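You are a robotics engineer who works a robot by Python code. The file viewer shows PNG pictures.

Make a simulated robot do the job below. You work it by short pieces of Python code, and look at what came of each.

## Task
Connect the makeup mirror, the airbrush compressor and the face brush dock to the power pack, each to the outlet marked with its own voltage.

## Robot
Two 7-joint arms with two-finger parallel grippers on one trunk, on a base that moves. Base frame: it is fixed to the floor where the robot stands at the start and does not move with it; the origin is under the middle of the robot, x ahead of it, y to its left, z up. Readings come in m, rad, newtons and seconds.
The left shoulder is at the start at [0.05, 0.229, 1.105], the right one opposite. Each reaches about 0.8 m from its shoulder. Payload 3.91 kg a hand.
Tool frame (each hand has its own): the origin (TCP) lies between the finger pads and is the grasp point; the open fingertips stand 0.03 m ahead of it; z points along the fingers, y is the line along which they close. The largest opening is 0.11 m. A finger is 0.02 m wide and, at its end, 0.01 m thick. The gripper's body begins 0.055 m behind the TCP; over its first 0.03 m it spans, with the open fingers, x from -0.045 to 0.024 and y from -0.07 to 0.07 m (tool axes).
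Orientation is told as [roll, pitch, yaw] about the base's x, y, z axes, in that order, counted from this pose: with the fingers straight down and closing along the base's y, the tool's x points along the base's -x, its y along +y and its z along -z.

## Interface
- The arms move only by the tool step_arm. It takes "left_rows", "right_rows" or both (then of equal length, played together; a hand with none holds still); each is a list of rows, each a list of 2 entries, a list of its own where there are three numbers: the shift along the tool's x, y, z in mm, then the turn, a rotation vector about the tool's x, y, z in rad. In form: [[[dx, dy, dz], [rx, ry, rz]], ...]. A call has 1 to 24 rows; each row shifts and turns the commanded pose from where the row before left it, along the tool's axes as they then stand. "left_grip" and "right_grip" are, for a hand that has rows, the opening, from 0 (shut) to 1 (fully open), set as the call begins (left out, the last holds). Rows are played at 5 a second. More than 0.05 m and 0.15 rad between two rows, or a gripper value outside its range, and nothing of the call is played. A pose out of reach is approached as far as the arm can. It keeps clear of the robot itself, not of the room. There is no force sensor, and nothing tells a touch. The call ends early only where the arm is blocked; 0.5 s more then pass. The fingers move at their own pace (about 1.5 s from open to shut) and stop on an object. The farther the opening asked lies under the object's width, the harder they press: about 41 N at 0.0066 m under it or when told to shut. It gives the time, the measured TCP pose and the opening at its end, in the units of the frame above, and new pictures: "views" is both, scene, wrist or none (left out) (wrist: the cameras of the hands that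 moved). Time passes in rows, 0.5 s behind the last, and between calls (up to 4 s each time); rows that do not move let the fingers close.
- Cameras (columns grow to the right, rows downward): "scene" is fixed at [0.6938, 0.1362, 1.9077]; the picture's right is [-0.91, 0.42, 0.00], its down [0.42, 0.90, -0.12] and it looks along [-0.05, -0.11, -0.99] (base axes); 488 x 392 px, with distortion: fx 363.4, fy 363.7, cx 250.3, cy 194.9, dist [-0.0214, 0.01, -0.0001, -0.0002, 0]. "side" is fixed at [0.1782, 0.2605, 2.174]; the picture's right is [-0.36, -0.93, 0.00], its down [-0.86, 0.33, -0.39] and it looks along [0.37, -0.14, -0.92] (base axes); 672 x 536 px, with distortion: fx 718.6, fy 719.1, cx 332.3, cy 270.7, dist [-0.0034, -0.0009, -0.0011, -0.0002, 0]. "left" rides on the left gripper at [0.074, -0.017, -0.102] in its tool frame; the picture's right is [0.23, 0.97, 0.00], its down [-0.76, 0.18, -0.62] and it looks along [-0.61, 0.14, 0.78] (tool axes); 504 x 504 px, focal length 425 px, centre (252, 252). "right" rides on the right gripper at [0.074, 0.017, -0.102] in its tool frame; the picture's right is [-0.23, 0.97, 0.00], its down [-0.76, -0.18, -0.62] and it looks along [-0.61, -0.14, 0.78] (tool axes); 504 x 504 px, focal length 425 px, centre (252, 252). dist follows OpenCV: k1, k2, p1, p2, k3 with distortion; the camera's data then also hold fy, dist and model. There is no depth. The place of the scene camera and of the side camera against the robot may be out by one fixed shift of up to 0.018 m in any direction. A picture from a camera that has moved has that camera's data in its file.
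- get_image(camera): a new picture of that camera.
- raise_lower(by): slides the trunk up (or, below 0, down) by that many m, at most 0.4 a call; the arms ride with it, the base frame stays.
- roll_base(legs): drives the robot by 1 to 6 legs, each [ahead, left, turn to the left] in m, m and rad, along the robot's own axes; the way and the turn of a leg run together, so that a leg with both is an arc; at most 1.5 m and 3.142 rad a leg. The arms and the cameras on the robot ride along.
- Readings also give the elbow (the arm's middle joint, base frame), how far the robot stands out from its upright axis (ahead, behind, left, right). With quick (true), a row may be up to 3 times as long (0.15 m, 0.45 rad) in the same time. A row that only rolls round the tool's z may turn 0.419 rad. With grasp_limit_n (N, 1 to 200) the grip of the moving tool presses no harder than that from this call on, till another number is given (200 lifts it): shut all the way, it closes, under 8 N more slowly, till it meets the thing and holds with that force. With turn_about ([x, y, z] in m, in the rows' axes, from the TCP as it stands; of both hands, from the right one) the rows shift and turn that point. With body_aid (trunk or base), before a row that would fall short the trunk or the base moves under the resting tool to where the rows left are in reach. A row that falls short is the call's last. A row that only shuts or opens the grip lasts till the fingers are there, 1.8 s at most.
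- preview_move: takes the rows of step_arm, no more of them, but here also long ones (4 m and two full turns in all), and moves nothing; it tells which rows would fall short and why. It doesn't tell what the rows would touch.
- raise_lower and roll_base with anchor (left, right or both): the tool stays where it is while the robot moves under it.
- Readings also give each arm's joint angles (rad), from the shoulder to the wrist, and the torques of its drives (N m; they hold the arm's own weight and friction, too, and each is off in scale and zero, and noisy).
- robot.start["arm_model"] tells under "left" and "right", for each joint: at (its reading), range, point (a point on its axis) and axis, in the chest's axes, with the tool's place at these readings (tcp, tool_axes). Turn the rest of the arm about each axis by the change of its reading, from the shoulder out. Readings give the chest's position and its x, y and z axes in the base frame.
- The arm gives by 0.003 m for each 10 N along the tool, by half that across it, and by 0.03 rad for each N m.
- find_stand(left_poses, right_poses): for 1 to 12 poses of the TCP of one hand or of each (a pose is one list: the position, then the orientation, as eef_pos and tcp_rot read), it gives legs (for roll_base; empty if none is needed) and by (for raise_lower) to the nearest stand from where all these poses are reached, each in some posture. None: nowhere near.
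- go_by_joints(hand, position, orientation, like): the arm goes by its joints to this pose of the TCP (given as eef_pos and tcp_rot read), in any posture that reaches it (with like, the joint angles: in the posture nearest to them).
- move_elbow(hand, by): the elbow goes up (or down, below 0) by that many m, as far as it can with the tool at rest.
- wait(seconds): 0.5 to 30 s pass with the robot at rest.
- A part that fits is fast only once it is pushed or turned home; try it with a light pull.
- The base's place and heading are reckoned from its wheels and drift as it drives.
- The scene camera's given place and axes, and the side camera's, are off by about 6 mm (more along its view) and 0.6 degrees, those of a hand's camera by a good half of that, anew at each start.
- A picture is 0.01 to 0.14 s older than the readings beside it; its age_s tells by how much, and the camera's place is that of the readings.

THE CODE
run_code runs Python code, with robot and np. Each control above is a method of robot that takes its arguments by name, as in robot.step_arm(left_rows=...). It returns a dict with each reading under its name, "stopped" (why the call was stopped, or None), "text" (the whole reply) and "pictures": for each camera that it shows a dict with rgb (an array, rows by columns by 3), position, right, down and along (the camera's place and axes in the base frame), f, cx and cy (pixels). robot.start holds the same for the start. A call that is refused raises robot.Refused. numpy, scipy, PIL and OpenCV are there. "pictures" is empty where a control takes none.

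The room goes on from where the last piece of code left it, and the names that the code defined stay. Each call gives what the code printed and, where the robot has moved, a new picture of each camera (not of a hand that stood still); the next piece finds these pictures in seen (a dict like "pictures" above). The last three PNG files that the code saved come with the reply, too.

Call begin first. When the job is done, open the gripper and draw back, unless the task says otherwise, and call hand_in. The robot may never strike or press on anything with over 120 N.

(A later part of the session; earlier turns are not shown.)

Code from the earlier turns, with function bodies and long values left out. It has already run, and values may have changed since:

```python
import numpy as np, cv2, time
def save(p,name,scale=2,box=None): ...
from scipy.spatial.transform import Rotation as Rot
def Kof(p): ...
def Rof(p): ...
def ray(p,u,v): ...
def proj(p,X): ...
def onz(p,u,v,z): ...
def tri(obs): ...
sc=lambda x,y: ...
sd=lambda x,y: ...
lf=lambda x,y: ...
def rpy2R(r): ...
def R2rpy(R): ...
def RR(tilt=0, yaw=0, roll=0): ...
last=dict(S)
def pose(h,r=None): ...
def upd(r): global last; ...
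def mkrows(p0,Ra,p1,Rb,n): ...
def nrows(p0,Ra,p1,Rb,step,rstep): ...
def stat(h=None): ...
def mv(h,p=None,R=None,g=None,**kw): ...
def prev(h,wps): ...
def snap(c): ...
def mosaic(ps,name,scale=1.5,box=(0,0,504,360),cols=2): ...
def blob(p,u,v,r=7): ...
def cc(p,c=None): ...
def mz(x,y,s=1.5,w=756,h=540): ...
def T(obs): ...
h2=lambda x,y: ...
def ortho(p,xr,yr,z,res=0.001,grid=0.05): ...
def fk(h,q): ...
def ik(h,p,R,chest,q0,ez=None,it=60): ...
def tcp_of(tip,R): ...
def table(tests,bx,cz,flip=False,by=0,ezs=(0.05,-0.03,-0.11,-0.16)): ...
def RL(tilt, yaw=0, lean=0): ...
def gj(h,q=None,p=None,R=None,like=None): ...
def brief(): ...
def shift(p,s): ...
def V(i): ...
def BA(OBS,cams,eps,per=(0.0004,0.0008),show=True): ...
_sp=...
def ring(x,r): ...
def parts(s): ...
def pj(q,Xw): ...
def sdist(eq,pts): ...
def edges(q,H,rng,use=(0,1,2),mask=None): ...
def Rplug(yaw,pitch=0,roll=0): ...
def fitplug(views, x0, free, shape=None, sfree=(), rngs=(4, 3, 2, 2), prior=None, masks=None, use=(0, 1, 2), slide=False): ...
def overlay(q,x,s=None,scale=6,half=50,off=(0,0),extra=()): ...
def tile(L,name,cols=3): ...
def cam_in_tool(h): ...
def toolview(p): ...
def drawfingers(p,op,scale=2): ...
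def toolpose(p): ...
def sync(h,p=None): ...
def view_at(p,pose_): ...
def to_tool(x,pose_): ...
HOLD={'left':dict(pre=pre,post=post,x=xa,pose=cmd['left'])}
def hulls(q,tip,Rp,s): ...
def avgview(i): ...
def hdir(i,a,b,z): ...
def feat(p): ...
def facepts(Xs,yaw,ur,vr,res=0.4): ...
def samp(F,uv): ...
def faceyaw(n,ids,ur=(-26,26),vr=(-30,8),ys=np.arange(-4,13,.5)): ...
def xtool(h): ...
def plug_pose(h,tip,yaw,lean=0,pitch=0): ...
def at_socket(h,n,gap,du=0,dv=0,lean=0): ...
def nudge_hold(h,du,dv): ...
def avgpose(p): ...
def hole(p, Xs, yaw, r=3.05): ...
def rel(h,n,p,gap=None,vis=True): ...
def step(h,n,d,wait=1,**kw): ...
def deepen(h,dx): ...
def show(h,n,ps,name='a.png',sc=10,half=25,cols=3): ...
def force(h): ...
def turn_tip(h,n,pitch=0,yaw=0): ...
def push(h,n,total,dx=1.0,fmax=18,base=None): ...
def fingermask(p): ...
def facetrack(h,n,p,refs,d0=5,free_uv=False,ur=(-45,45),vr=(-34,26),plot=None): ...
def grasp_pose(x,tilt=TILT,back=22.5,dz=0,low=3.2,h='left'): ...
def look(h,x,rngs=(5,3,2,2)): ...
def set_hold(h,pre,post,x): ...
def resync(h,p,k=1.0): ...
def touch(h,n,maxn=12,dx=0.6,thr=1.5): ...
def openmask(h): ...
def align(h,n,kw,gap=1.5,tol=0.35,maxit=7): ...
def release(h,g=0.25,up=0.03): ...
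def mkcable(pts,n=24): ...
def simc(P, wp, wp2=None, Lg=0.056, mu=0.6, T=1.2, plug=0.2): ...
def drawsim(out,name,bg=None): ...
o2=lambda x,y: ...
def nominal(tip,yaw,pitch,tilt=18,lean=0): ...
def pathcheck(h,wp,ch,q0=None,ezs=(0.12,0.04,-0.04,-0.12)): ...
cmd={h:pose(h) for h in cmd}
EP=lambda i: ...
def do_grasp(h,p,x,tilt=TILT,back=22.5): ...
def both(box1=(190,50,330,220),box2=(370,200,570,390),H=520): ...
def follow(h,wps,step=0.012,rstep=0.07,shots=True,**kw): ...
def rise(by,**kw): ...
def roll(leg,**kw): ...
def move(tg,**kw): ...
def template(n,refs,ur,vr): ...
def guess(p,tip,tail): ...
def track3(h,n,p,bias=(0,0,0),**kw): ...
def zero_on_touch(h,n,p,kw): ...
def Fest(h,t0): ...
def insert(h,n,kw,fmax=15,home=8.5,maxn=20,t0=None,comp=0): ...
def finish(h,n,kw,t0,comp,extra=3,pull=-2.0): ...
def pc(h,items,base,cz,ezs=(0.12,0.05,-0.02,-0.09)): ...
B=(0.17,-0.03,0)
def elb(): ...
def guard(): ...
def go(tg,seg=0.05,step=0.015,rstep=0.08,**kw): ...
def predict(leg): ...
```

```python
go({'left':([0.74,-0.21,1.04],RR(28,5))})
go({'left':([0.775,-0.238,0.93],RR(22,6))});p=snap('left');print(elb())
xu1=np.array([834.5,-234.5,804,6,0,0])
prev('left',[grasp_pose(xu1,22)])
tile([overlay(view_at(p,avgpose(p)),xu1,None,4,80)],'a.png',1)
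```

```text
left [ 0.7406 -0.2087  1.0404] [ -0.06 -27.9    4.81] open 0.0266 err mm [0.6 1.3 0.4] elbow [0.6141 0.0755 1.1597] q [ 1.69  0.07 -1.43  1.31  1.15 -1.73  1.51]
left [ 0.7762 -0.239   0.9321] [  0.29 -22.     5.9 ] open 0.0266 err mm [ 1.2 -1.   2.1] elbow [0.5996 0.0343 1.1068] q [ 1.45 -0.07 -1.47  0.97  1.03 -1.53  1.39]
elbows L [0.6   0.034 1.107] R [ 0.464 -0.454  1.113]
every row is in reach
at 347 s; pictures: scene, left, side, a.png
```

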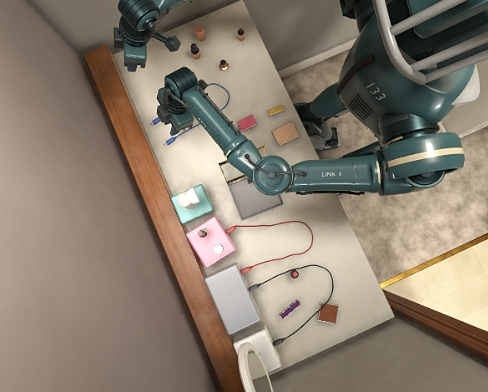

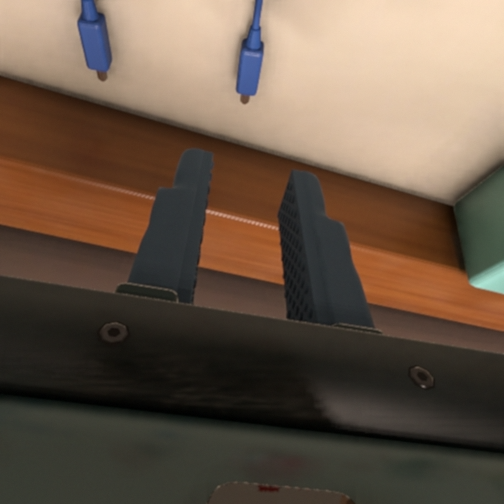

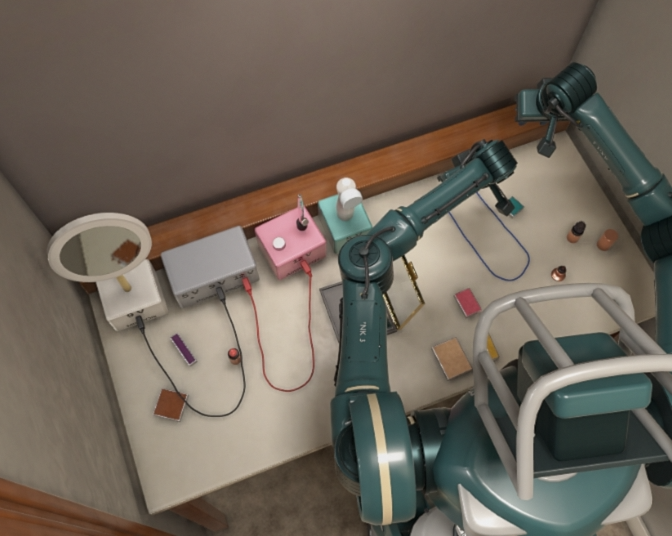

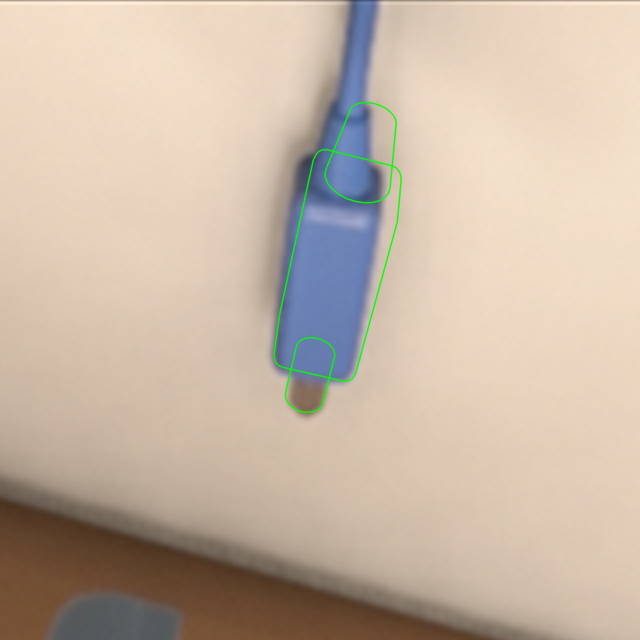

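```python
xu1=guess(p,(244.5,100),(255,30));xu2=guess(p,(103,77),(86,0))
resync('left',p,0.6)
mv('left',*grasp_pose(xu1,20,dz=0.035),step=0.012);mv('left',verbose=False);p,x=look('left',xu1);print(elb())
pre,post,x=do_grasp('left',p,x,tilt=20);print(elb())
if post: tile([overlay(view_at(pre,avgpose(pre)),x,None,6,50),overlay(toolview(post),xtool('left'),None,6,50)],'a.png',2)
```

```text
[ 832.8236 -234.4003  806.8365   10.3125    0.        0.    ] 0.3273328859122273
[ 847.8828 -312.36    805.9452   10.1422    0.        0.    ] 0.12006342960702199
left [ 0.8004 -0.2372  0.8708] [ -0.29 -19.94  10.43] open 0.0266 err mm [-0.   2.2  0.6] elbow [0.5857 0.0093 1.0758] q [ 1.36 -0.17 -1.47  0.68  1.   -1.4   1.33]
   out y 0.242 -0.450 chest z 1.138
plug [ 835.3 -231.6  803.5   10.1] res 0.26 hand-cmd [0.3 2.2 0.7]
elbows L [0.586 0.01  1.076] R [ 0.464 -0.454  1.113]
plug [ 835.4 -233.   804.    10.1] res 0.26 hand-cmd [ 1.  -0.6  0.5]
plug [ 834.7 -233.4  803.2   10.2] res 0.31 hand-cmd [ 0.5  0.  -1. ]
grip centre [ 1.1189 -1.1398 29.5224]
left [ 0.8033 -0.2375  0.8309] [  0.17 -19.82   9.97] open 0.0108 err mm [ 0.3  0.4 -1.5] elbow [ 0.5734 -0.0069  1.0562] q [ 1.3  -0.22 -1.46  0.56  0.96 -1.33  1.28]
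   out y 0.242 -0.449 chest z 1.135
grip centre in tool [ 1.1 -1.1 29.5]
tip in tool [-20.0441  -0.9     37.163 ]
elbows L [ 0.573 -0.007  1.056] R [ 0.462 -0.455  1.109]
at 353 s; pictures: scene, left, side, a.png
```

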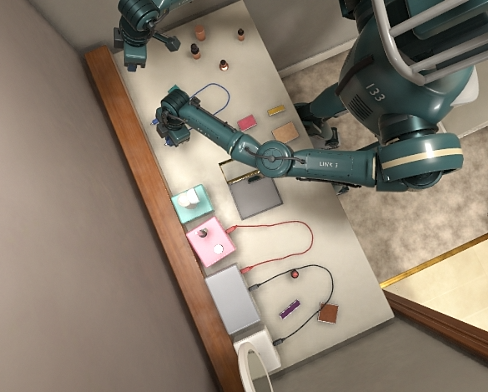

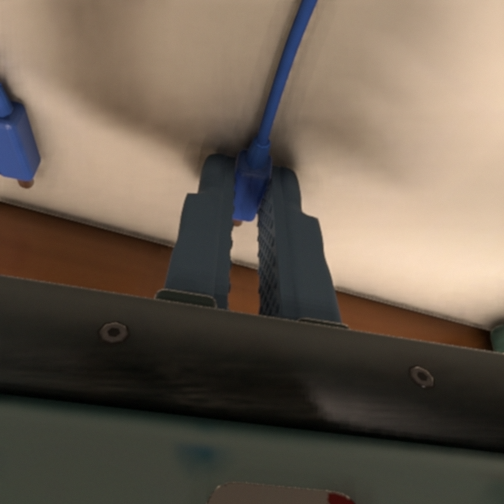

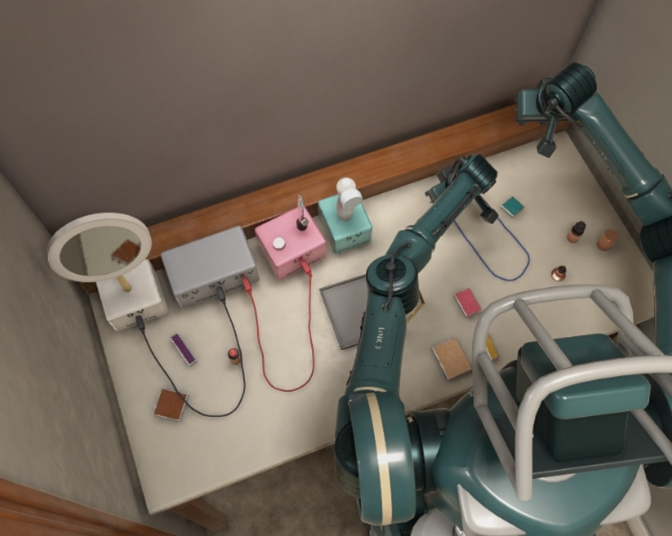

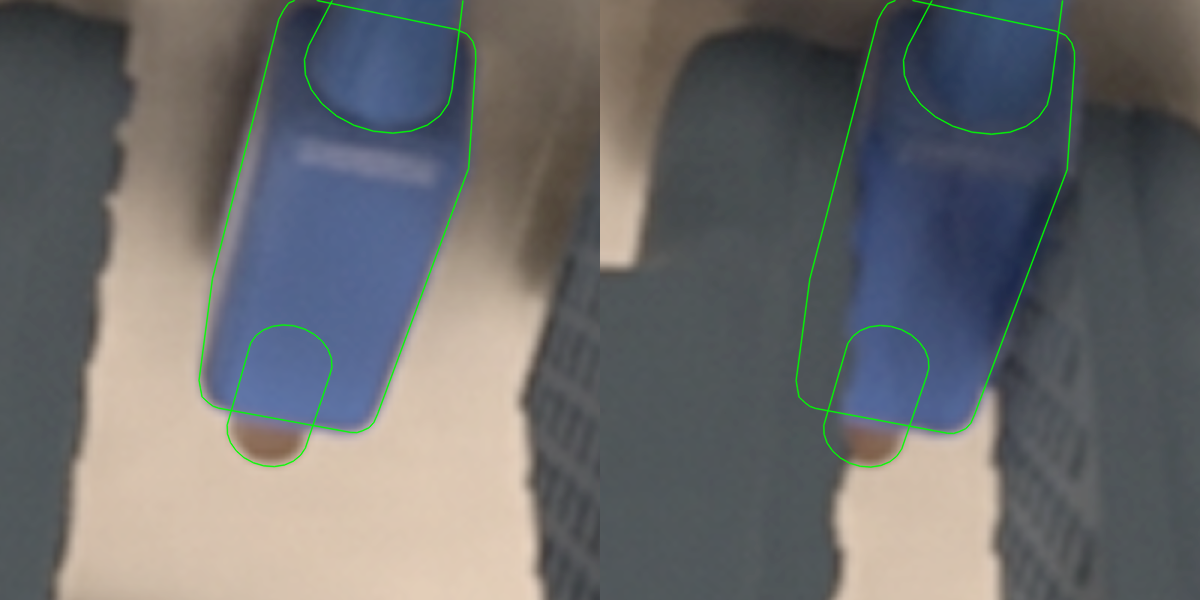

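```python
mv('left',cmd['left'][0]+[-0.003,0,0.025],step=0.007,verbose=False)
go({'left':plug_pose('left',[0.80,-0.205,0.91],10)},step=0.01)
go({'left':plug_pose('left',[0.765,-0.14,0.985],10,0,8)},step=0.01);s1=both(box1=(140,50,300,230),box2=(380,150,600,340))
xu2=np.array([849.5,-311.5,804,10.1,0,0])
go({'right':([0.79,-0.325,0.93],RR(24,10))},step=0.012);p=snap('right');print(elb())
prev('right',[grasp_pose(xu2,24,h='right')])
tile([s1],'a.png',1);tile([overlay(view_at(p,avgpose(p)),xu2,None,4,80)],'b.png',1)
```

```text
left [ 0.7684 -0.2108  0.9374] [  0.17 -19.82   9.97] open 0.0108 err mm [-0.4 -1.2 -0.7] elbow [0.6114 0.0611 1.0857] q [ 1.47  0.02 -1.39  1.11  1.05 -1.66  1.46]
left [ 0.7293 -0.1455  1.0074] [  0.4  -27.9    9.51] open 0.0108 err mm [-1.  -0.3 -1.1] elbow [0.6243 0.1338 1.1229] q [ 1.58  0.26 -1.4   1.59  1.09 -1.82  1.65]
right [ 0.7913 -0.325   0.9281] [  0.17 -24.06   9.97] open 0.0298 err mm [ 1.3  0.  -1.9] elbow [ 0.4493 -0.4579  1.0264] q [ 1.24  0.38 -1.03  1.26 -2.13  1.44 -2.85]
elbows L [0.627 0.13  1.123] R [ 0.449 -0.458  1.026]
every row is in reach
at 365 s; pictures: scene, right, left, side, a.png, b.png
```

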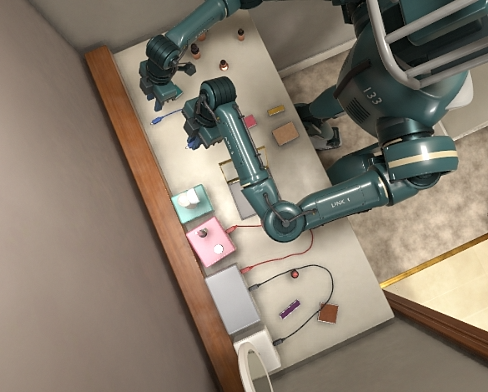

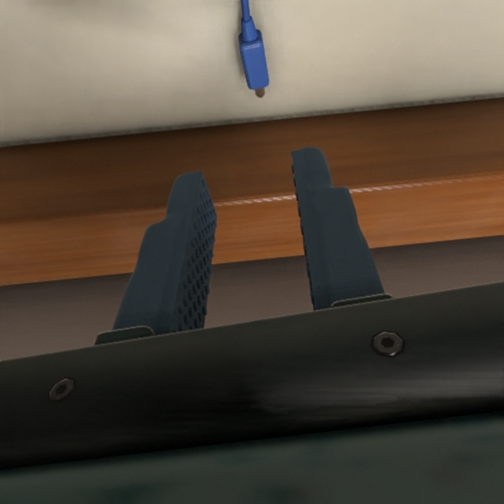

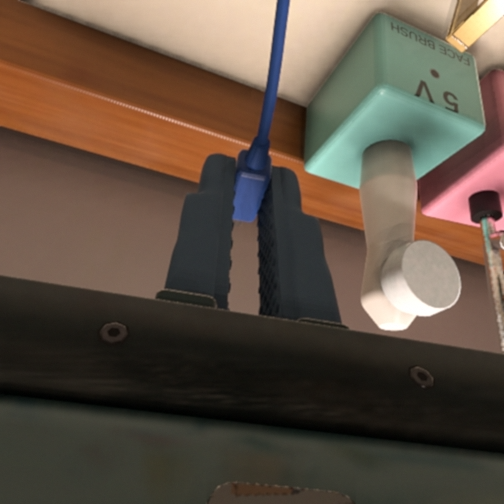

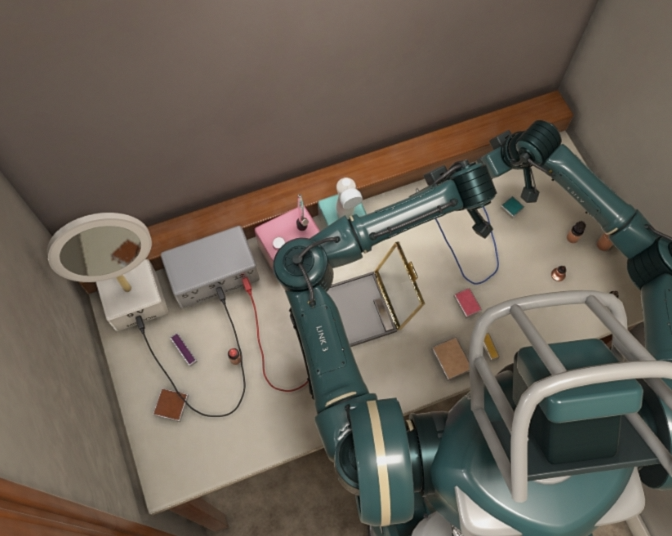

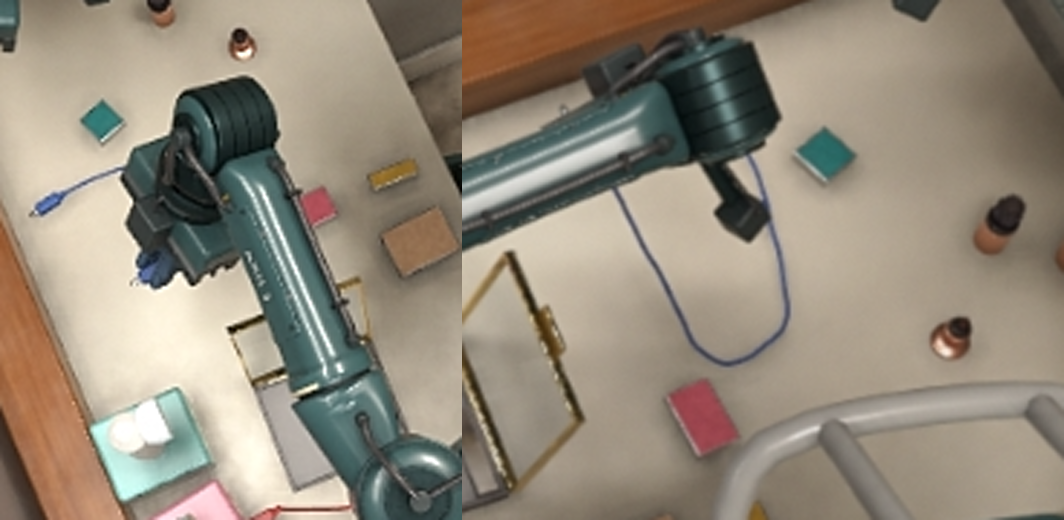

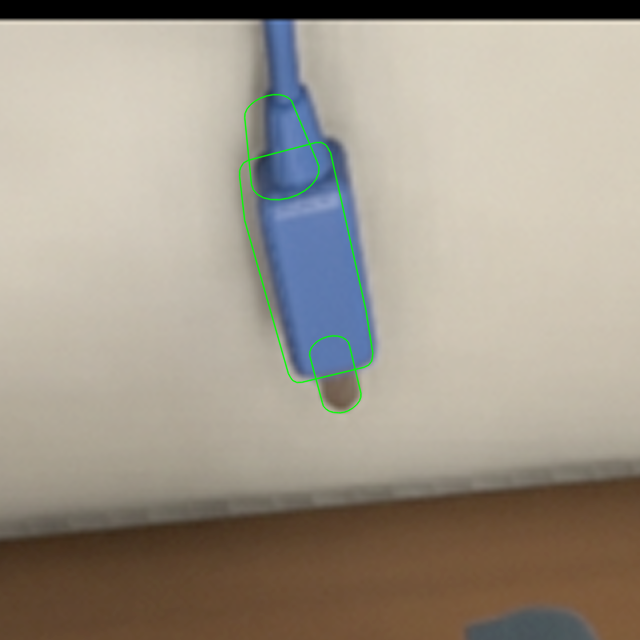

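```python
xu2=guess(p,(260.5,95),(247,18))
r=upd(robot.move_elbow(hand='right',by=0.04));p=snap('right');resync('right',p,1.0);print(elb())
mv('right',*grasp_pose(xu2,24,dz=0.035,h='right'),step=0.012);mv('right',verbose=False);p,x=look('right',xu2);print(elb())
assert last['right_elbow'][2]>0.98
pre,post,x=do_grasp('right',p,x,tilt=24,back=22.0);print(elb())
if post: tile([overlay(view_at(pre,avgpose(pre)),x,None,6,50),overlay(toolview(post),xtool('right'),None,6,50)],'a.png',2)
```

```text
[ 846.3153 -311.763   807.2698    7.198     0.        0.    ] 0.30109161477010105
elbows L [0.624 0.133 1.124] R [ 0.448 -0.475  1.074]
right [ 0.8114 -0.3156  0.8696] [ -0.06 -24.18   7.45] open 0.0298 err mm [-0.4 -0.2 -0.9] elbow [ 0.4623 -0.4488  1.0495] q [ 1.34  0.35 -1.38  1.12 -1.98  1.18 -2.75]
   out y 0.295 -0.439 chest z 1.115
plug [ 848.9 -312.6  805.1    7.1] res 0.34 hand-cmd [-0.4 -0.1 -0.7]
elbows L [0.624 0.133 1.124] R [ 0.462 -0.449  1.05 ]
plug [ 849.5 -312.2  804.3    6.9] res 0.31 hand-cmd [-1.   0.1  0.2]
plug [ 850.1 -313.2  803.9    7.1] res 0.34 hand-cmd [-0.5 -1.4 -0.8]
grip centre [-0.4174 -0.6689 30.7039]
right [ 0.8142 -0.3168  0.8318] [  0.11 -23.89   6.65] open 0.0104 err mm [-1.2 -1.2 -0.8] elbow [ 0.4624 -0.4384  1.0293] q [ 1.28  0.32 -1.4   1.04 -2.    1.11 -2.76]
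   out y 0.295 -0.428 chest z 1.115
grip centre in tool [-0.4 -0.7 30.7]
tip in tool [-20.9835  -0.7     39.83  ]
elbows L [0.624 0.133 1.124] R [ 0.462 -0.438  1.029]
at 371 s; pictures: scene, right, side, a.png
```

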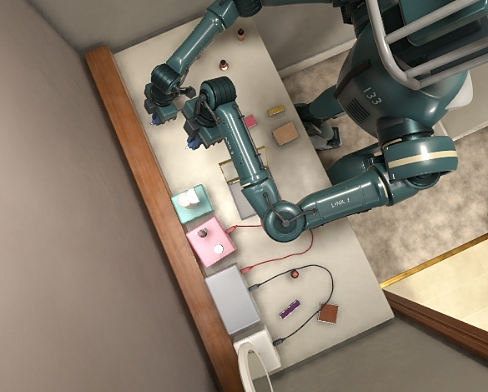

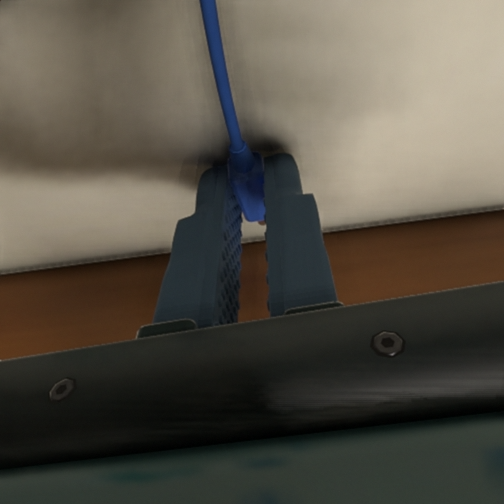

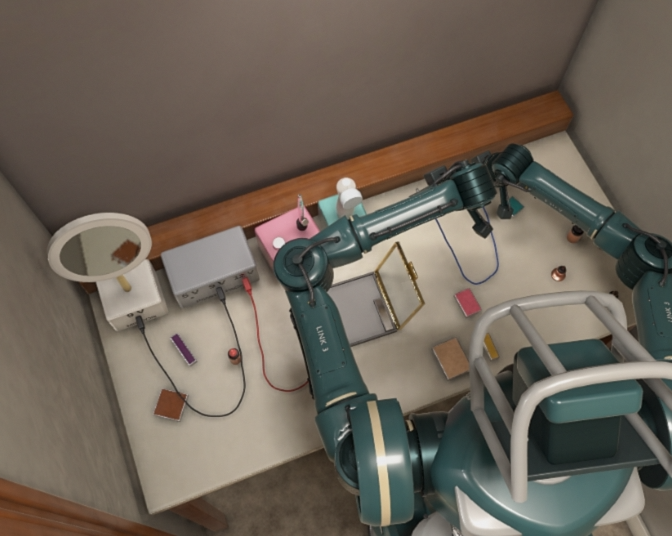

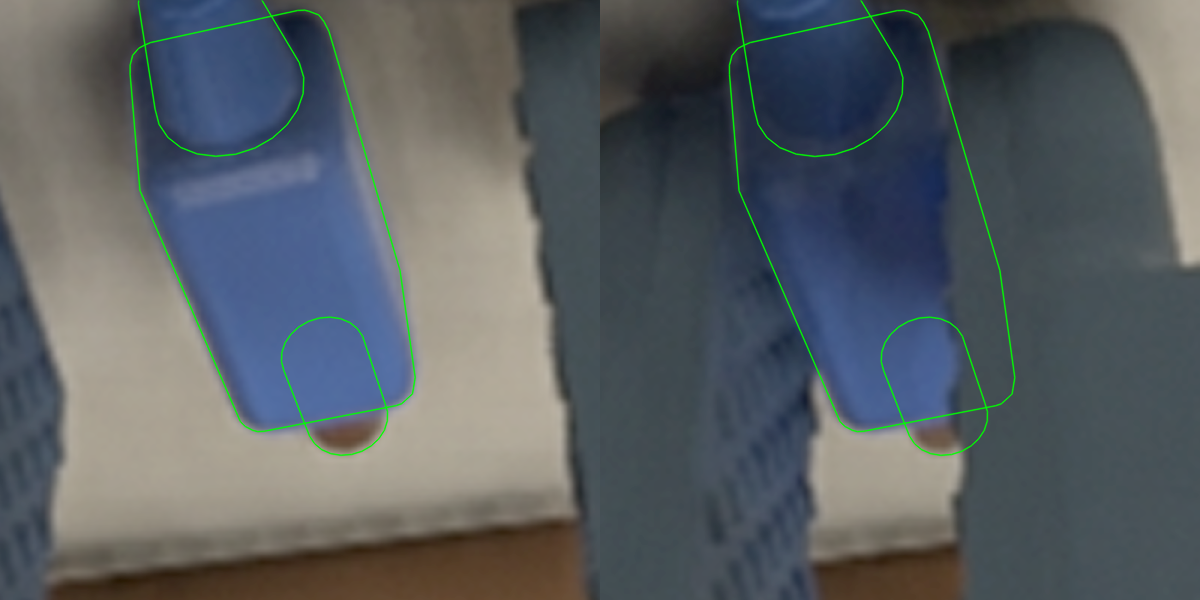

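```python
BB=dict(box1=(120,20,320,260),box2=(340,100,620,360),H=480)
mv('right',cmd['right'][0]+[-0.003,0,0.025],step=0.007,verbose=False)
go({'right':plug_pose('right',[0.825,-0.33,0.90],3)},step=0.01)
go({'right':plug_pose('right',[0.79,-0.345,1.0],-3,0,10),'left':plug_pose('left',[0.76,-0.145,1.01],8,0,14)},step=0.01);L=[both(**BB)];print(elb())
rise(0.10);L.append(both(**BB))
rise(0.06);L.append(both(**BB));print(elb())
tile(L,'a.png',1)
```

```text
right [ 0.7902 -0.3322  0.9286] [  0.06 -24.06   3.09] open 0.0104 err mm [ 0.5 -1.   0.7] elbow [ 0.4463 -0.4749  1.0749] q [ 1.42  0.45 -1.36  1.28 -1.95  1.3  -2.63]
guard right [ 0.4241 -0.5044  1.0916] -> [ 0.4319 -0.486   1.045 ]
right [ 0.7518 -0.3419  1.0221] [ -0.11 -33.86  -2.75] open 0.0104 err mm [1.4 0.3 0.8] elbow [ 0.4244 -0.4961  1.0587] q [ 1.31  0.54 -0.99  1.61 -2.19  1.56 -2.48]
left [ 0.723  -0.1497  1.0289] [  0.   -33.98   7.79] open 0.0108 err mm [ 0.1 -0.4 -0.8] elbow [0.6226 0.1339 1.149 ] q [ 1.68  0.26 -1.48  1.65  1.1  -1.79  1.7 ]
elbows L [0.623 0.134 1.149] R [ 0.424 -0.496  1.059]
None [0.2096, -0.0555, 1.2152] [-0.436, 0.067]
the arm was blocked (the scanner: something stands in the trunk's way); the commanded pose is now the measured one [0.2103, -0.0562, 1.2426] [-0.465, 0.038]
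elbows L [0.625 0.134 1.28 ] R [ 0.424 -0.495  1.181]
at 384 s; pictures: scene, right, left, side, a.png
```

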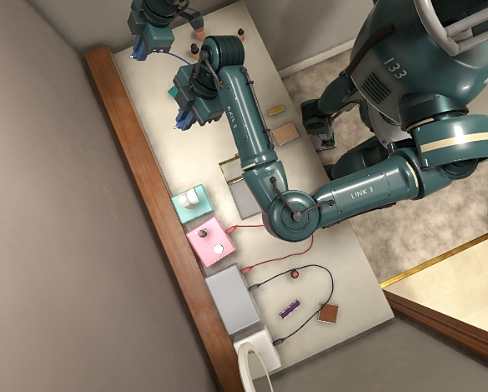

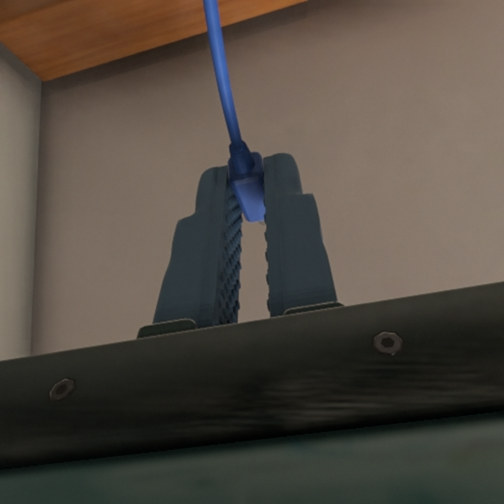

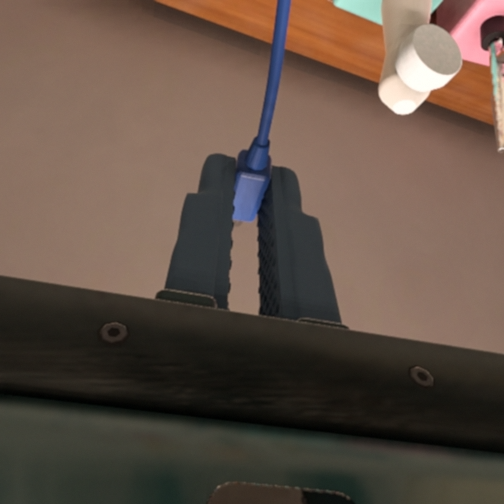

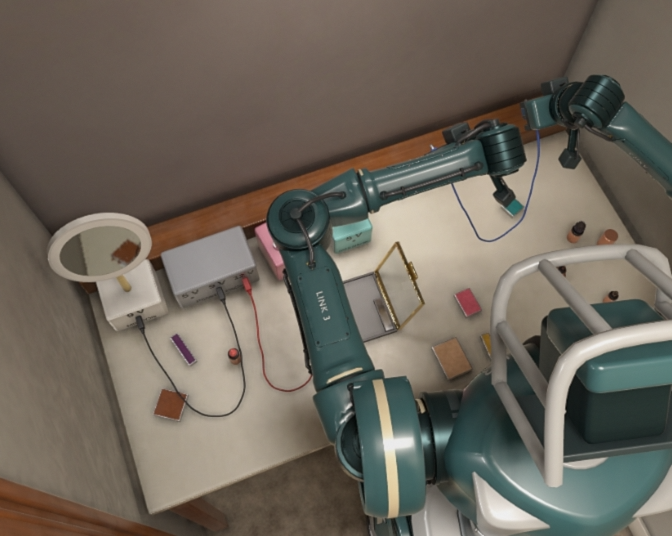

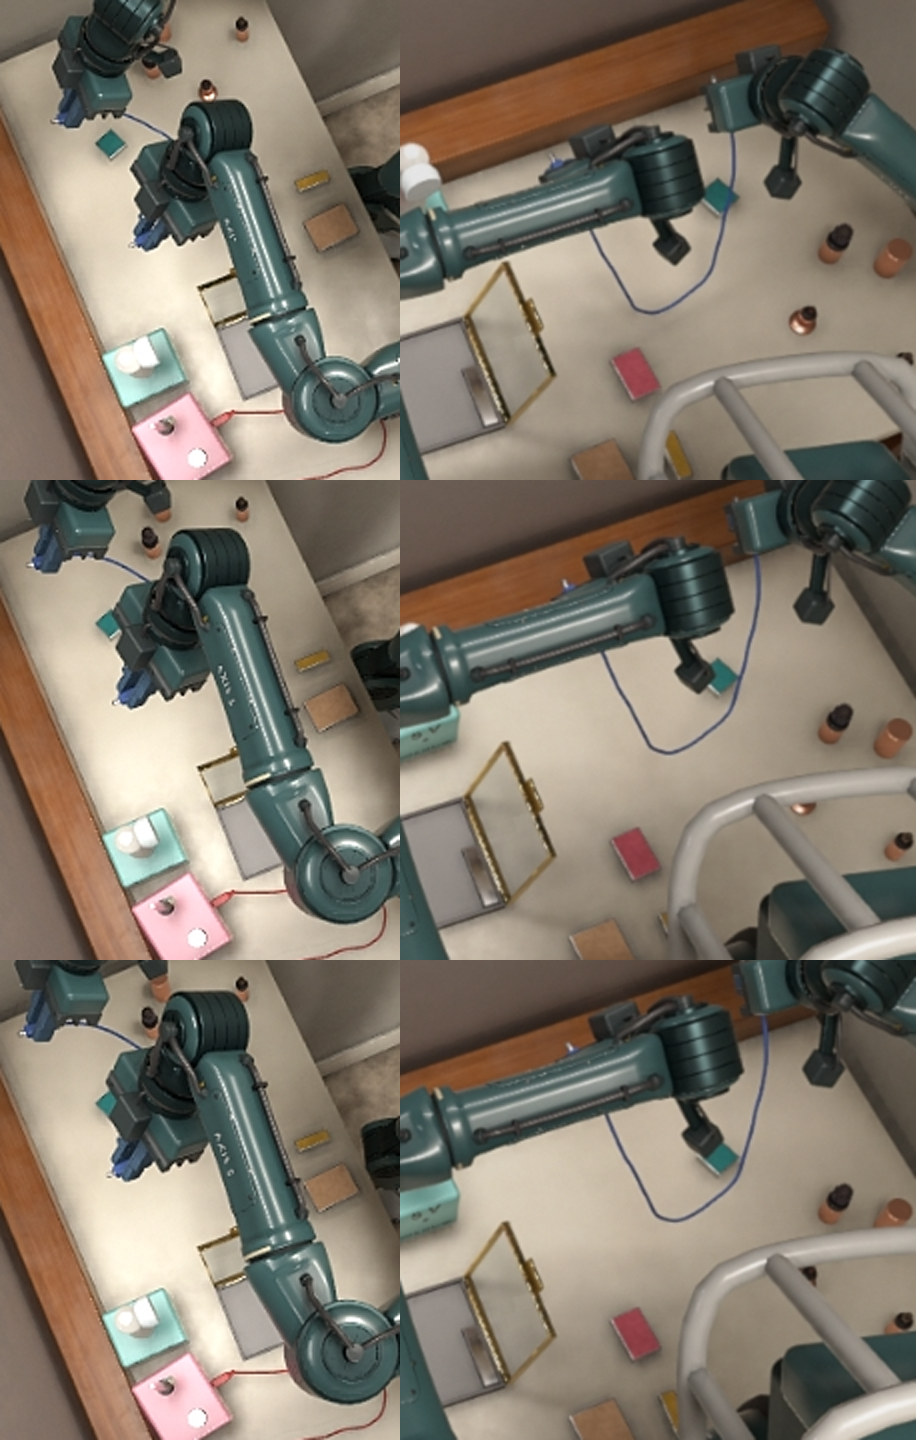

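```python
def tips(): return {h:(pose(h)[0]+pose(h)[1]@HOLD[h]['t']).round(3) for h in cmd}
print(tips())
go({'right':plug_pose('right',[0.78,-0.32,1.22],-3,0,22),'left':plug_pose('left',[0.755,-0.085,1.22],8,0,28)},step=0.01);print(elb(),tips())
sa=snap('scene');sb=snap('side')
save(sa,'a.png',4,(130,0,290,190));save(sb,'b.png',3,(370,90,620,300))
```

```text
{'left': array([ 0.759, -0.146,  1.138]), 'right': array([ 0.791, -0.346,  1.127])}
!! off target right [0.7 2.4 1.7] 0.28
right [ 0.7359 -0.3148  1.233 ] [  0.06 -46.01  -2.98] open 0.0104 err mm [-1.   2.2  0.4] elbow [ 0.427  -0.4983  1.2085] q [ 1.4   0.53 -0.94  1.77 -2.26  1.59 -2.37]
left [ 0.7133 -0.0891  1.229 ] [  0.11 -47.9    7.91] open 0.0108 err mm [-1.   0.7 -1.1] elbow [0.6057 0.1873 1.352 ] q [ 1.95  0.42 -1.61  1.91  1.12 -1.8   1.78]
elbows L [0.606 0.187 1.352] R [ 0.427 -0.498  1.208] {'left': array([ 0.754, -0.084,  1.219]), 'right': array([ 0.779, -0.318,  1.22 ])}
at 387 s; pictures: scene, right, left, side, a.png, b.png
```

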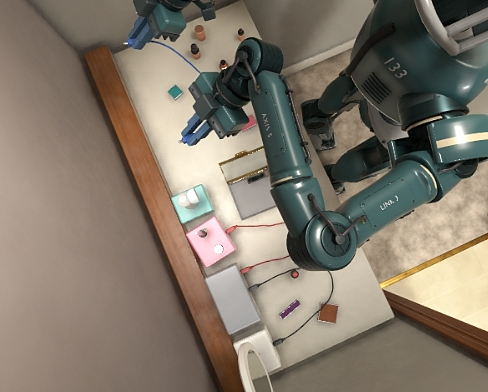

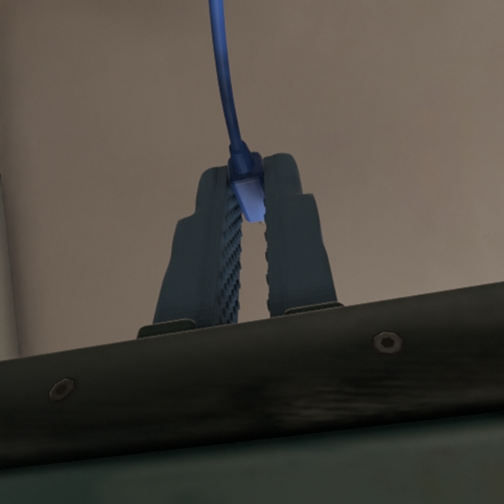

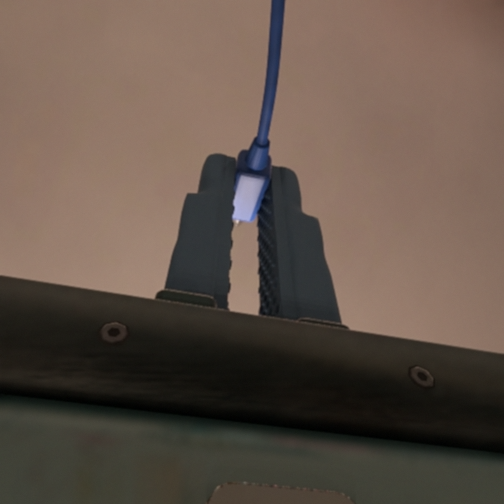

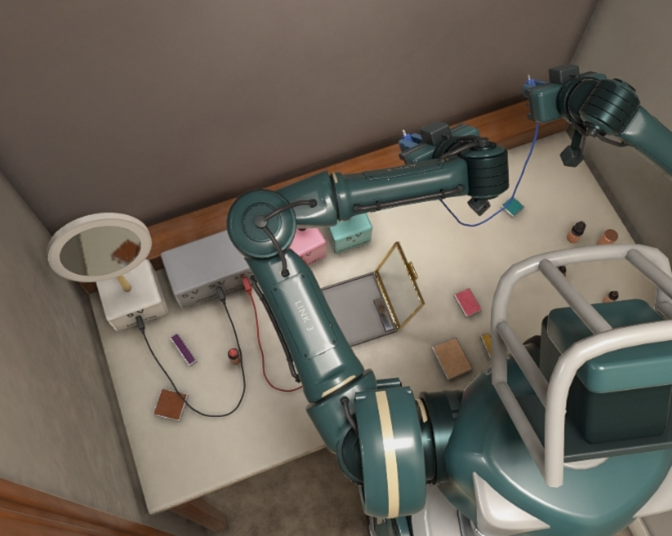

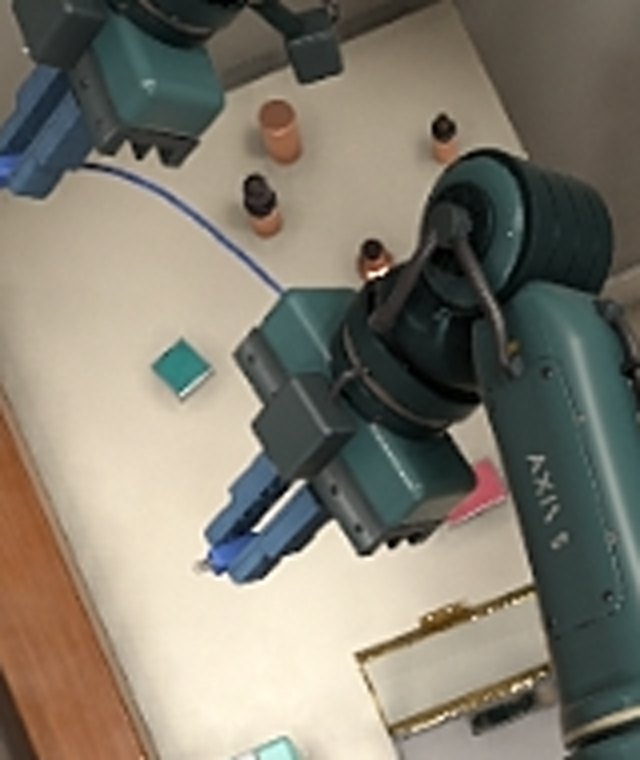

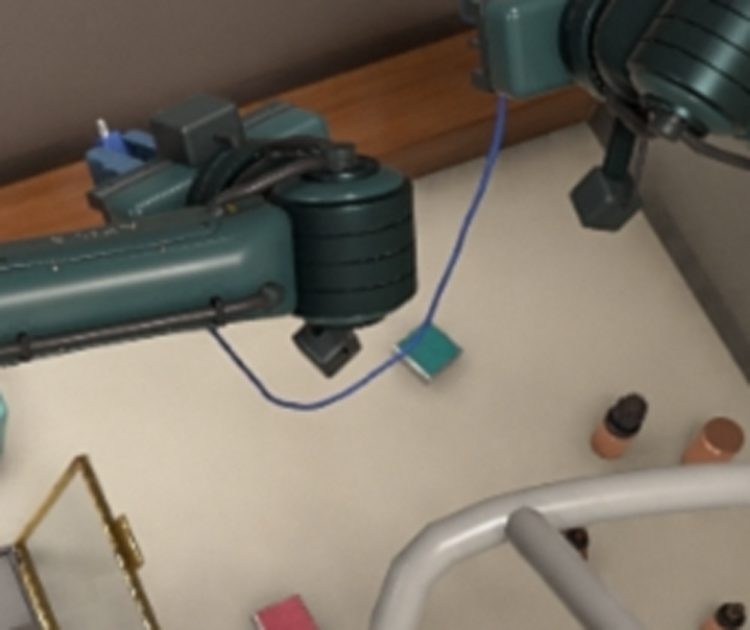

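```python
leg=[-0.036,0.012,0.258];predict(leg)
roll(leg);print(elb(),tips())
```

```text
base [ 0.1734 -0.0369  0.    ]
left_elbow [0.497  0.2974 1.352 ]
left_eef_pos [0.6715 0.0576 1.229 ]
right_elbow [ 0.4991 -0.4111  1.2085]
right_eef_pos [ 0.751  -0.1548  1.233 ]
None [0.1772, -0.0426, 0.0]
left [0.6734 0.0562 1.2302] [  0.11 -47.96  22.57] open 0.0108 err mm [0. 0. 0.] elbow [0.4964 0.2987 1.3501] q [ 1.95  0.42 -1.61  1.91  1.12 -1.8   1.78]
right [ 0.7497 -0.1557  1.2329] [ -0.06 -46.07  11.75] open 0.0104 err mm [0. 0. 0.] elbow [ 0.5015 -0.4117  1.2097] q [ 1.4   0.53 -0.94  1.77 -2.26  1.59 -2.37]
  out L y 0.349 R y -0.487
elbows L [0.496 0.299 1.35 ] R [ 0.501 -0.412  1.21 ] {'left': array([0.712, 0.071, 1.22 ]), 'right': array([ 0.792, -0.148,  1.22 ])}
at 389 s; pictures: scene, right, left, side
```

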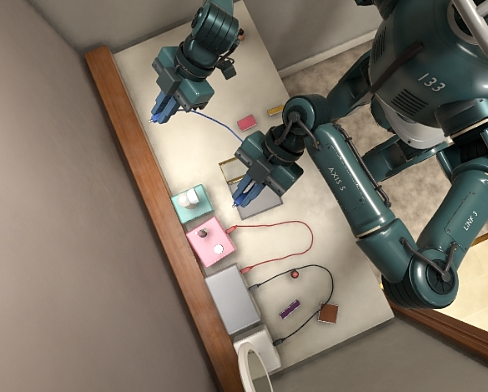

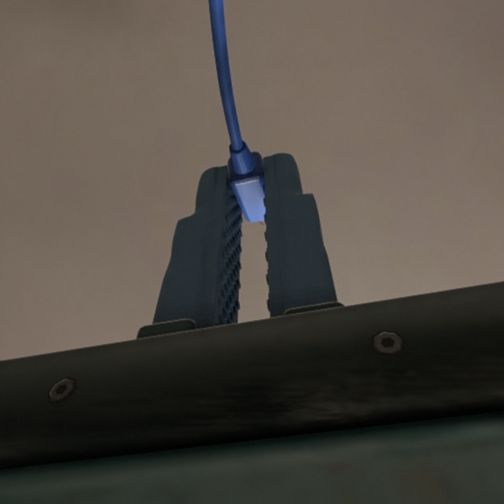

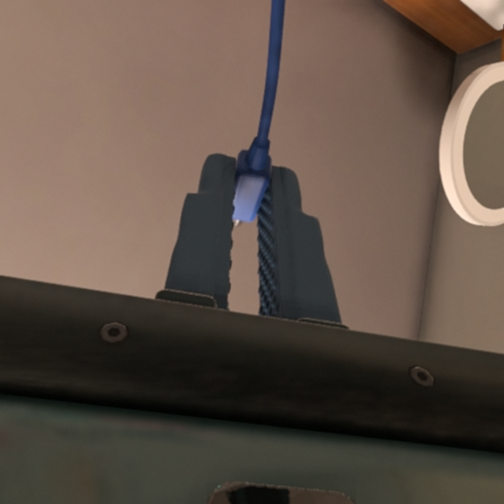

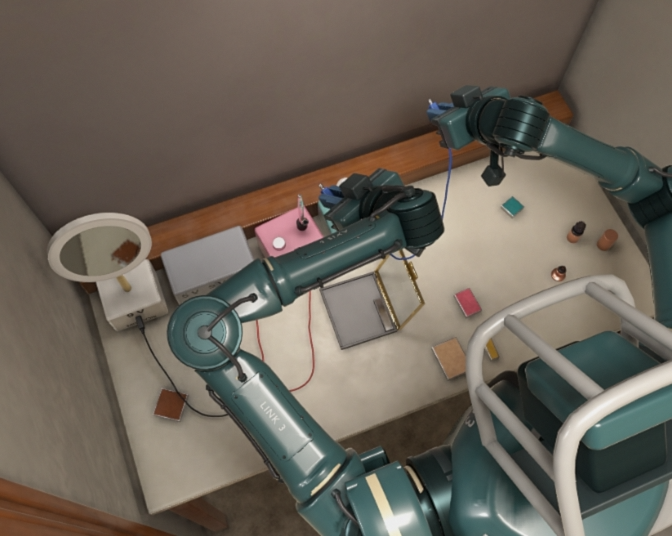

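```python
go({'right':plug_pose('right',[0.75,-0.05,1.20],3,0,16),'left':plug_pose('left',[0.74,0.22,1.19],8,0,22)},step=0.012);print(elb())
go({'right':plug_pose('right',[0.735,0.0,1.17],0,-8,8),'left':plug_pose('left',[0.745,0.28,1.15],5,0,15)},step=0.012);print(elb())
rise(-0.115);print(elb(),tips())
BB=dict(box1=(150,120,380,350),box2=(150,170,450,440),H=600)
tile([both(**BB)],'a.png',1)
```

```text
!! off target right [ 0.2 -3.1  0.3] 0.24
!! off target left [-2.1 -2.6 -1.3] 0.17
guard left [0.4006 0.4388 1.3014] -> [0.4143 0.4365 1.2506]
right [ 0.7095 -0.0527  1.2182] [ -0.06 -39.59   3.27] open 0.0104 err mm [ 1.1 -1.2  1.1] elbow [ 0.5295 -0.329   1.2496] q [ 1.54  0.26 -1.16  1.7  -2.24  1.76 -1.97]
left [0.699  0.214  1.2025] [ -0.17 -41.77   8.19] open 0.0108 err mm [-1.5 -1.4 -1.8] elbow [0.4143 0.4365 1.2506] q [ 1.56  0.97 -1.23  2.01  1.04 -1.56  1.1 ]
elbows L [0.414 0.436 1.251] R [ 0.53  -0.329  1.25 ]
   out y 0.513 -0.361 chest z 1.250
guard left [0.3972 0.4487 1.2439] -> [0.409  0.4324 1.1959]
   out y 0.516 -0.337 chest z 1.249
guard left [0.3922 0.4469 1.1951] -> [0.4092 0.4199 1.1523]
right [0.6977 0.0041 1.1928] [ -9.17 -31.51   3.55] open 0.0104 err mm [ 1.5 -0.5  0.5] elbow [ 0.5355 -0.2601  1.2911] q [ 1.7   0.04 -1.39  1.43 -2.05  1.78 -1.86]
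left [0.7073 0.277  1.1676] [ -0.06 -34.78   4.93] open 0.0108 err mm [-0.1 -0.6 -1.4] elbow [0.4092 0.4199 1.1523] q [ 1.    0.88 -0.55  1.9   0.92 -1.75  0.66]
elbows L [0.409 0.42  1.152] R [ 0.536 -0.26   1.291]
None [0.176, -0.04, 1.1321] [-0.353, 0.15]
elbows L [0.407 0.421 1.038] R [ 0.533 -0.26   1.177] {'left': array([0.744, 0.279, 1.034]), 'right': array([ 0.737, -0.002,  1.056])}
at 403 s; pictures: scene, right, left, side, a.png
```

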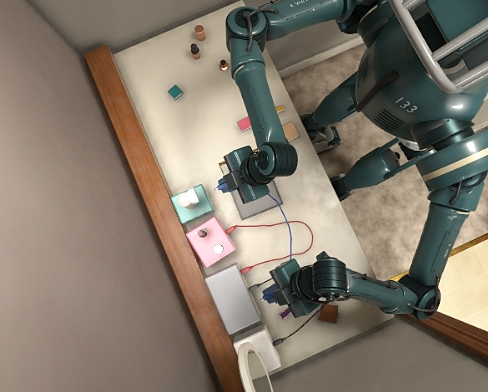

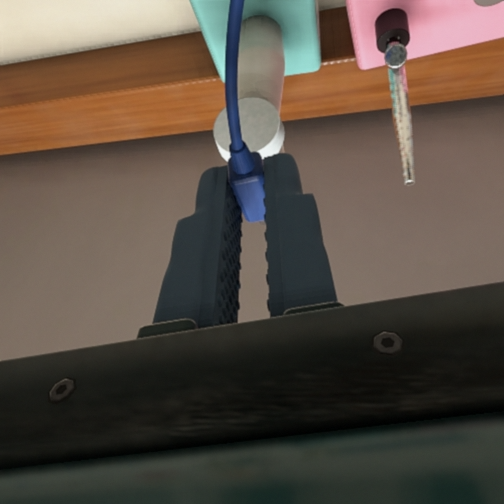

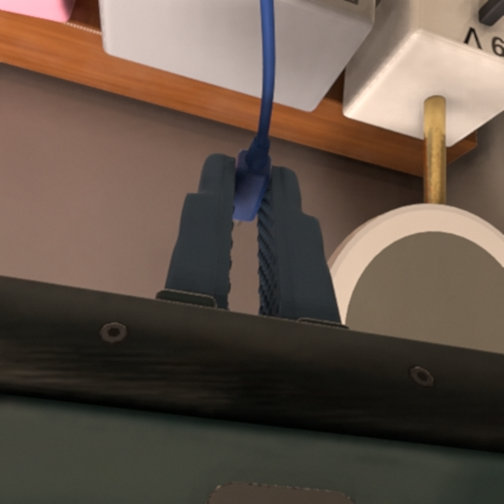

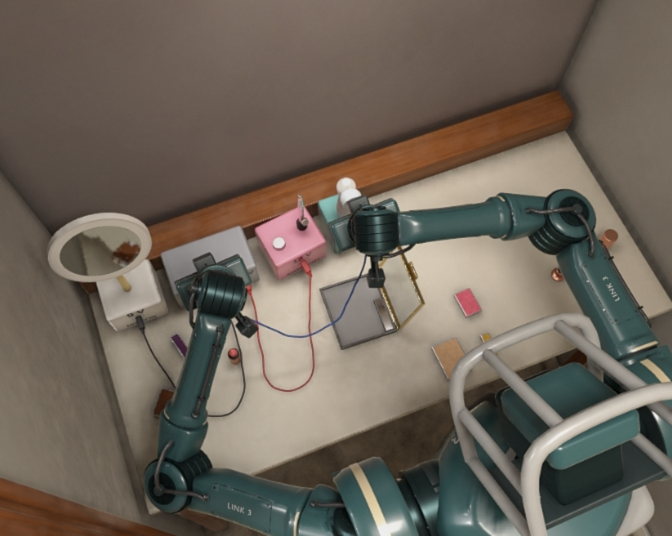

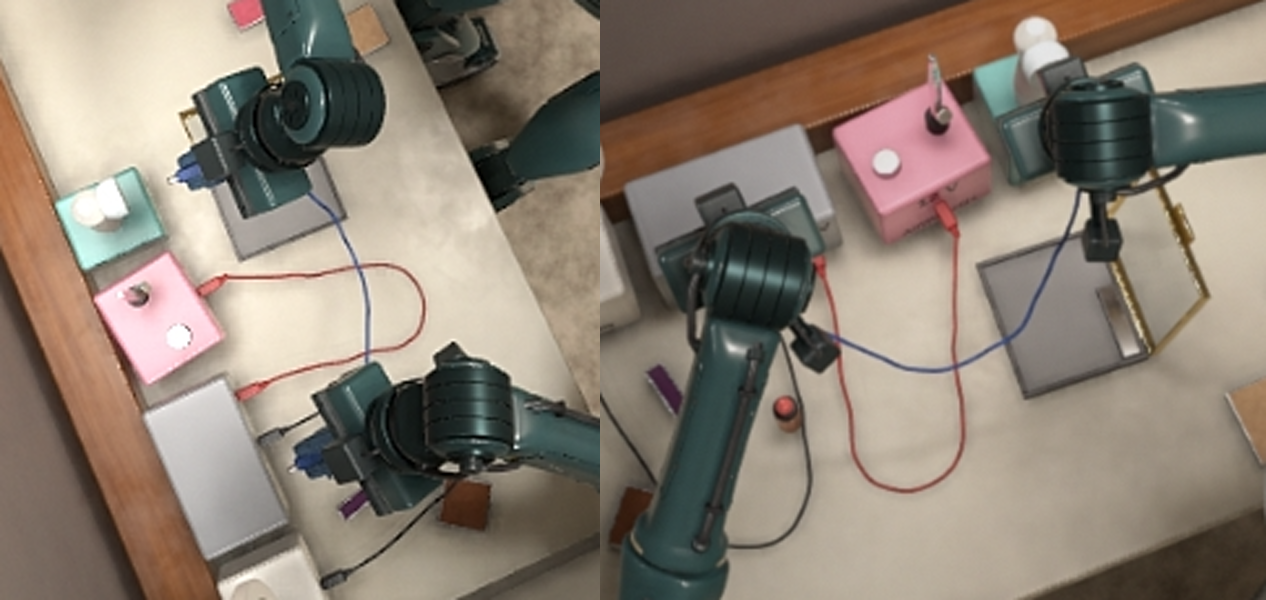

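```python
FM={'right':[(134,340),(136,322),(152,318),(174,216),(191,210),(199,167),(226,161),(226,140),(196,0),(290,0),(252,140),(262,150),(295,150),(306,191),(318,191),(341,298),(350,300),(504,276),(504,504),(0,504),(0,355)]}
def boxd(P,lo,hi): return np.linalg.norm(np.maximum(0,np.maximum(np.array(lo)-P,P-np.array(hi))),axis=1)
g_=np.linspace(0,1,15)
OB=dict(lid=np.array([[0.567+0.138*a,-0.038-0.038*b,0.81+0.113*b] for a in g_ for b in g_]),
 brush=np.array([[0.7946,-0.0214,0.968]])+0.02*_sp, cup=np.array([[0.809,0.069,0.92]])+0.012*_sp,
 comp=np.array([[0.77-0.014*a+0.06*b,0.04+0.11*a,0.877] for a in g_ for b in g_]),knob=np.array([[0.80,0.129,0.88]])+0.012*_sp,
 dock=np.array([[0.77+0.05*b,-0.06+0.08*a,0.875] for a in g_ for b in g_]),red=np.array([[0.72+0.04*a,0.09,0.847] for a in g_]))
def clear(p,R,ycam=0.017):
    o={}
    for k,P in OB.items():
        L=(P-p)@R
        d=min(boxd(L,[-.045,-.07,-.085],[.024,.07,-.055]).min(),boxd(L,[-.045,-.068,-.125],[.035,.068,-.085]).min(),boxd(L,[-.045,-.045,-.24],[.045,.045,-.125]).min(),(np.linalg.norm(L-[.086,ycam,-.117],axis=1)-.03).min(),boxd(L,[-.012,-.028,-.055],[.012,.028,.015]).min())
        o[k]=int(d*1000)
    return o
for lean in(-12,-18,-24,-28):
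    for gap,dv in((30,60),(16,-4),(-15,0)):print(lean,gap,clear(*at_socket('right','F',gap,0,dv,lean)))
LEAN=-22
go({'right':plug_pose('right',[0.735,0.005,0.97],0,LEAN,0),'left':plug_pose('left',[0.745,0.29,1.0],3,0,10)},step=0.01);print(elb())
go({'right':plug_pose('right',[0.735,-0.005,0.90],0,LEAN,0)},step=0.008);p=snap('right')
tile([both(**BB)],'a.png',1)
```

```text
-12 30 {'lid': 25, 'brush': 57, 'cup': 92, 'comp': 67, 'knob': 128, 'dock': 61, 'red': 101}
-12 16 {'lid': 1, 'brush': 45, 'cup': 59, 'comp': 48, 'knob': 83, 'dock': 36, 'red': 62}
-12 -15 {'lid': 0, 'brush': 15, 'cup': 28, 'comp': 28, 'knob': 68, 'dock': 7, 'red': 55}
-18 30 {'lid': 27, 'brush': 57, 'cup': 87, 'comp': 64, 'knob': 118, 'dock': 59, 'red': 99}
-18 16 {'lid': 9, 'brush': 44, 'cup': 60, 'comp': 40, 'knob': 75, 'dock': 36, 'red': 51}
-18 -15 {'lid': 9, 'brush': 14, 'cup': 29, 'comp': 25, 'knob': 57, 'dock': 6, 'red': 45}
-24 30 {'lid': 30, 'brush': 59, 'cup': 82, 'comp': 62, 'knob': 108, 'dock': 57, 'red': 97}
-24 16 {'lid': 13, 'brush': 42, 'cup': 61, 'comp': 32, 'knob': 68, 'dock': 35, 'red': 40}
-24 -15 {'lid': 20, 'brush': 12, 'cup': 30, 'comp': 19, 'knob': 48, 'dock': 5, 'red': 35}
-28 30 {'lid': 32, 'brush': 60, 'cup': 80, 'comp': 61, 'knob': 101, 'dock': 55, 'red': 96}
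-28 16 {'lid': 14, 'brush': 41, 'cup': 62, 'comp': 28, 'knob': 64, 'dock': 35, 'red': 33}
-28 -15 {'lid': 26, 'brush': 10, 'cup': 31, 'comp': 12, 'knob': 43, 'dock': 5, 'red': 29}
right [0.6998 0.0167 0.9951] [-24.01 -22.29   9.68] open 0.0104 err mm [ 0.1  0.6 -0.5] elbow [ 0.5308 -0.2047  1.1594] q [ 1.66 -0.14 -1.61  1.19 -1.98  1.79 -1.96]
left [0.7093 0.2885 1.0215] [ -0.23 -30.08   3.32] open 0.0108 err mm [ 0.2 -0.5 -0.8] elbow [0.4023 0.4258 1.024 ] q [ 0.95  0.89 -0.54  1.83  0.95 -1.73  0.59]
elbows L [0.402 0.426 1.024] R [ 0.531 -0.205  1.159]
right [0.7006 0.0059 0.9231] [-23.89 -22.29   9.57] open 0.0104 err mm [ 0.9 -0.2 -2.5] elbow [ 0.5328 -0.2135  1.1252] q [ 1.56 -0.11 -1.7   1.23 -2.04  1.7  -1.89]
at 409 s; pictures: scene, right, left, side, a.png
```

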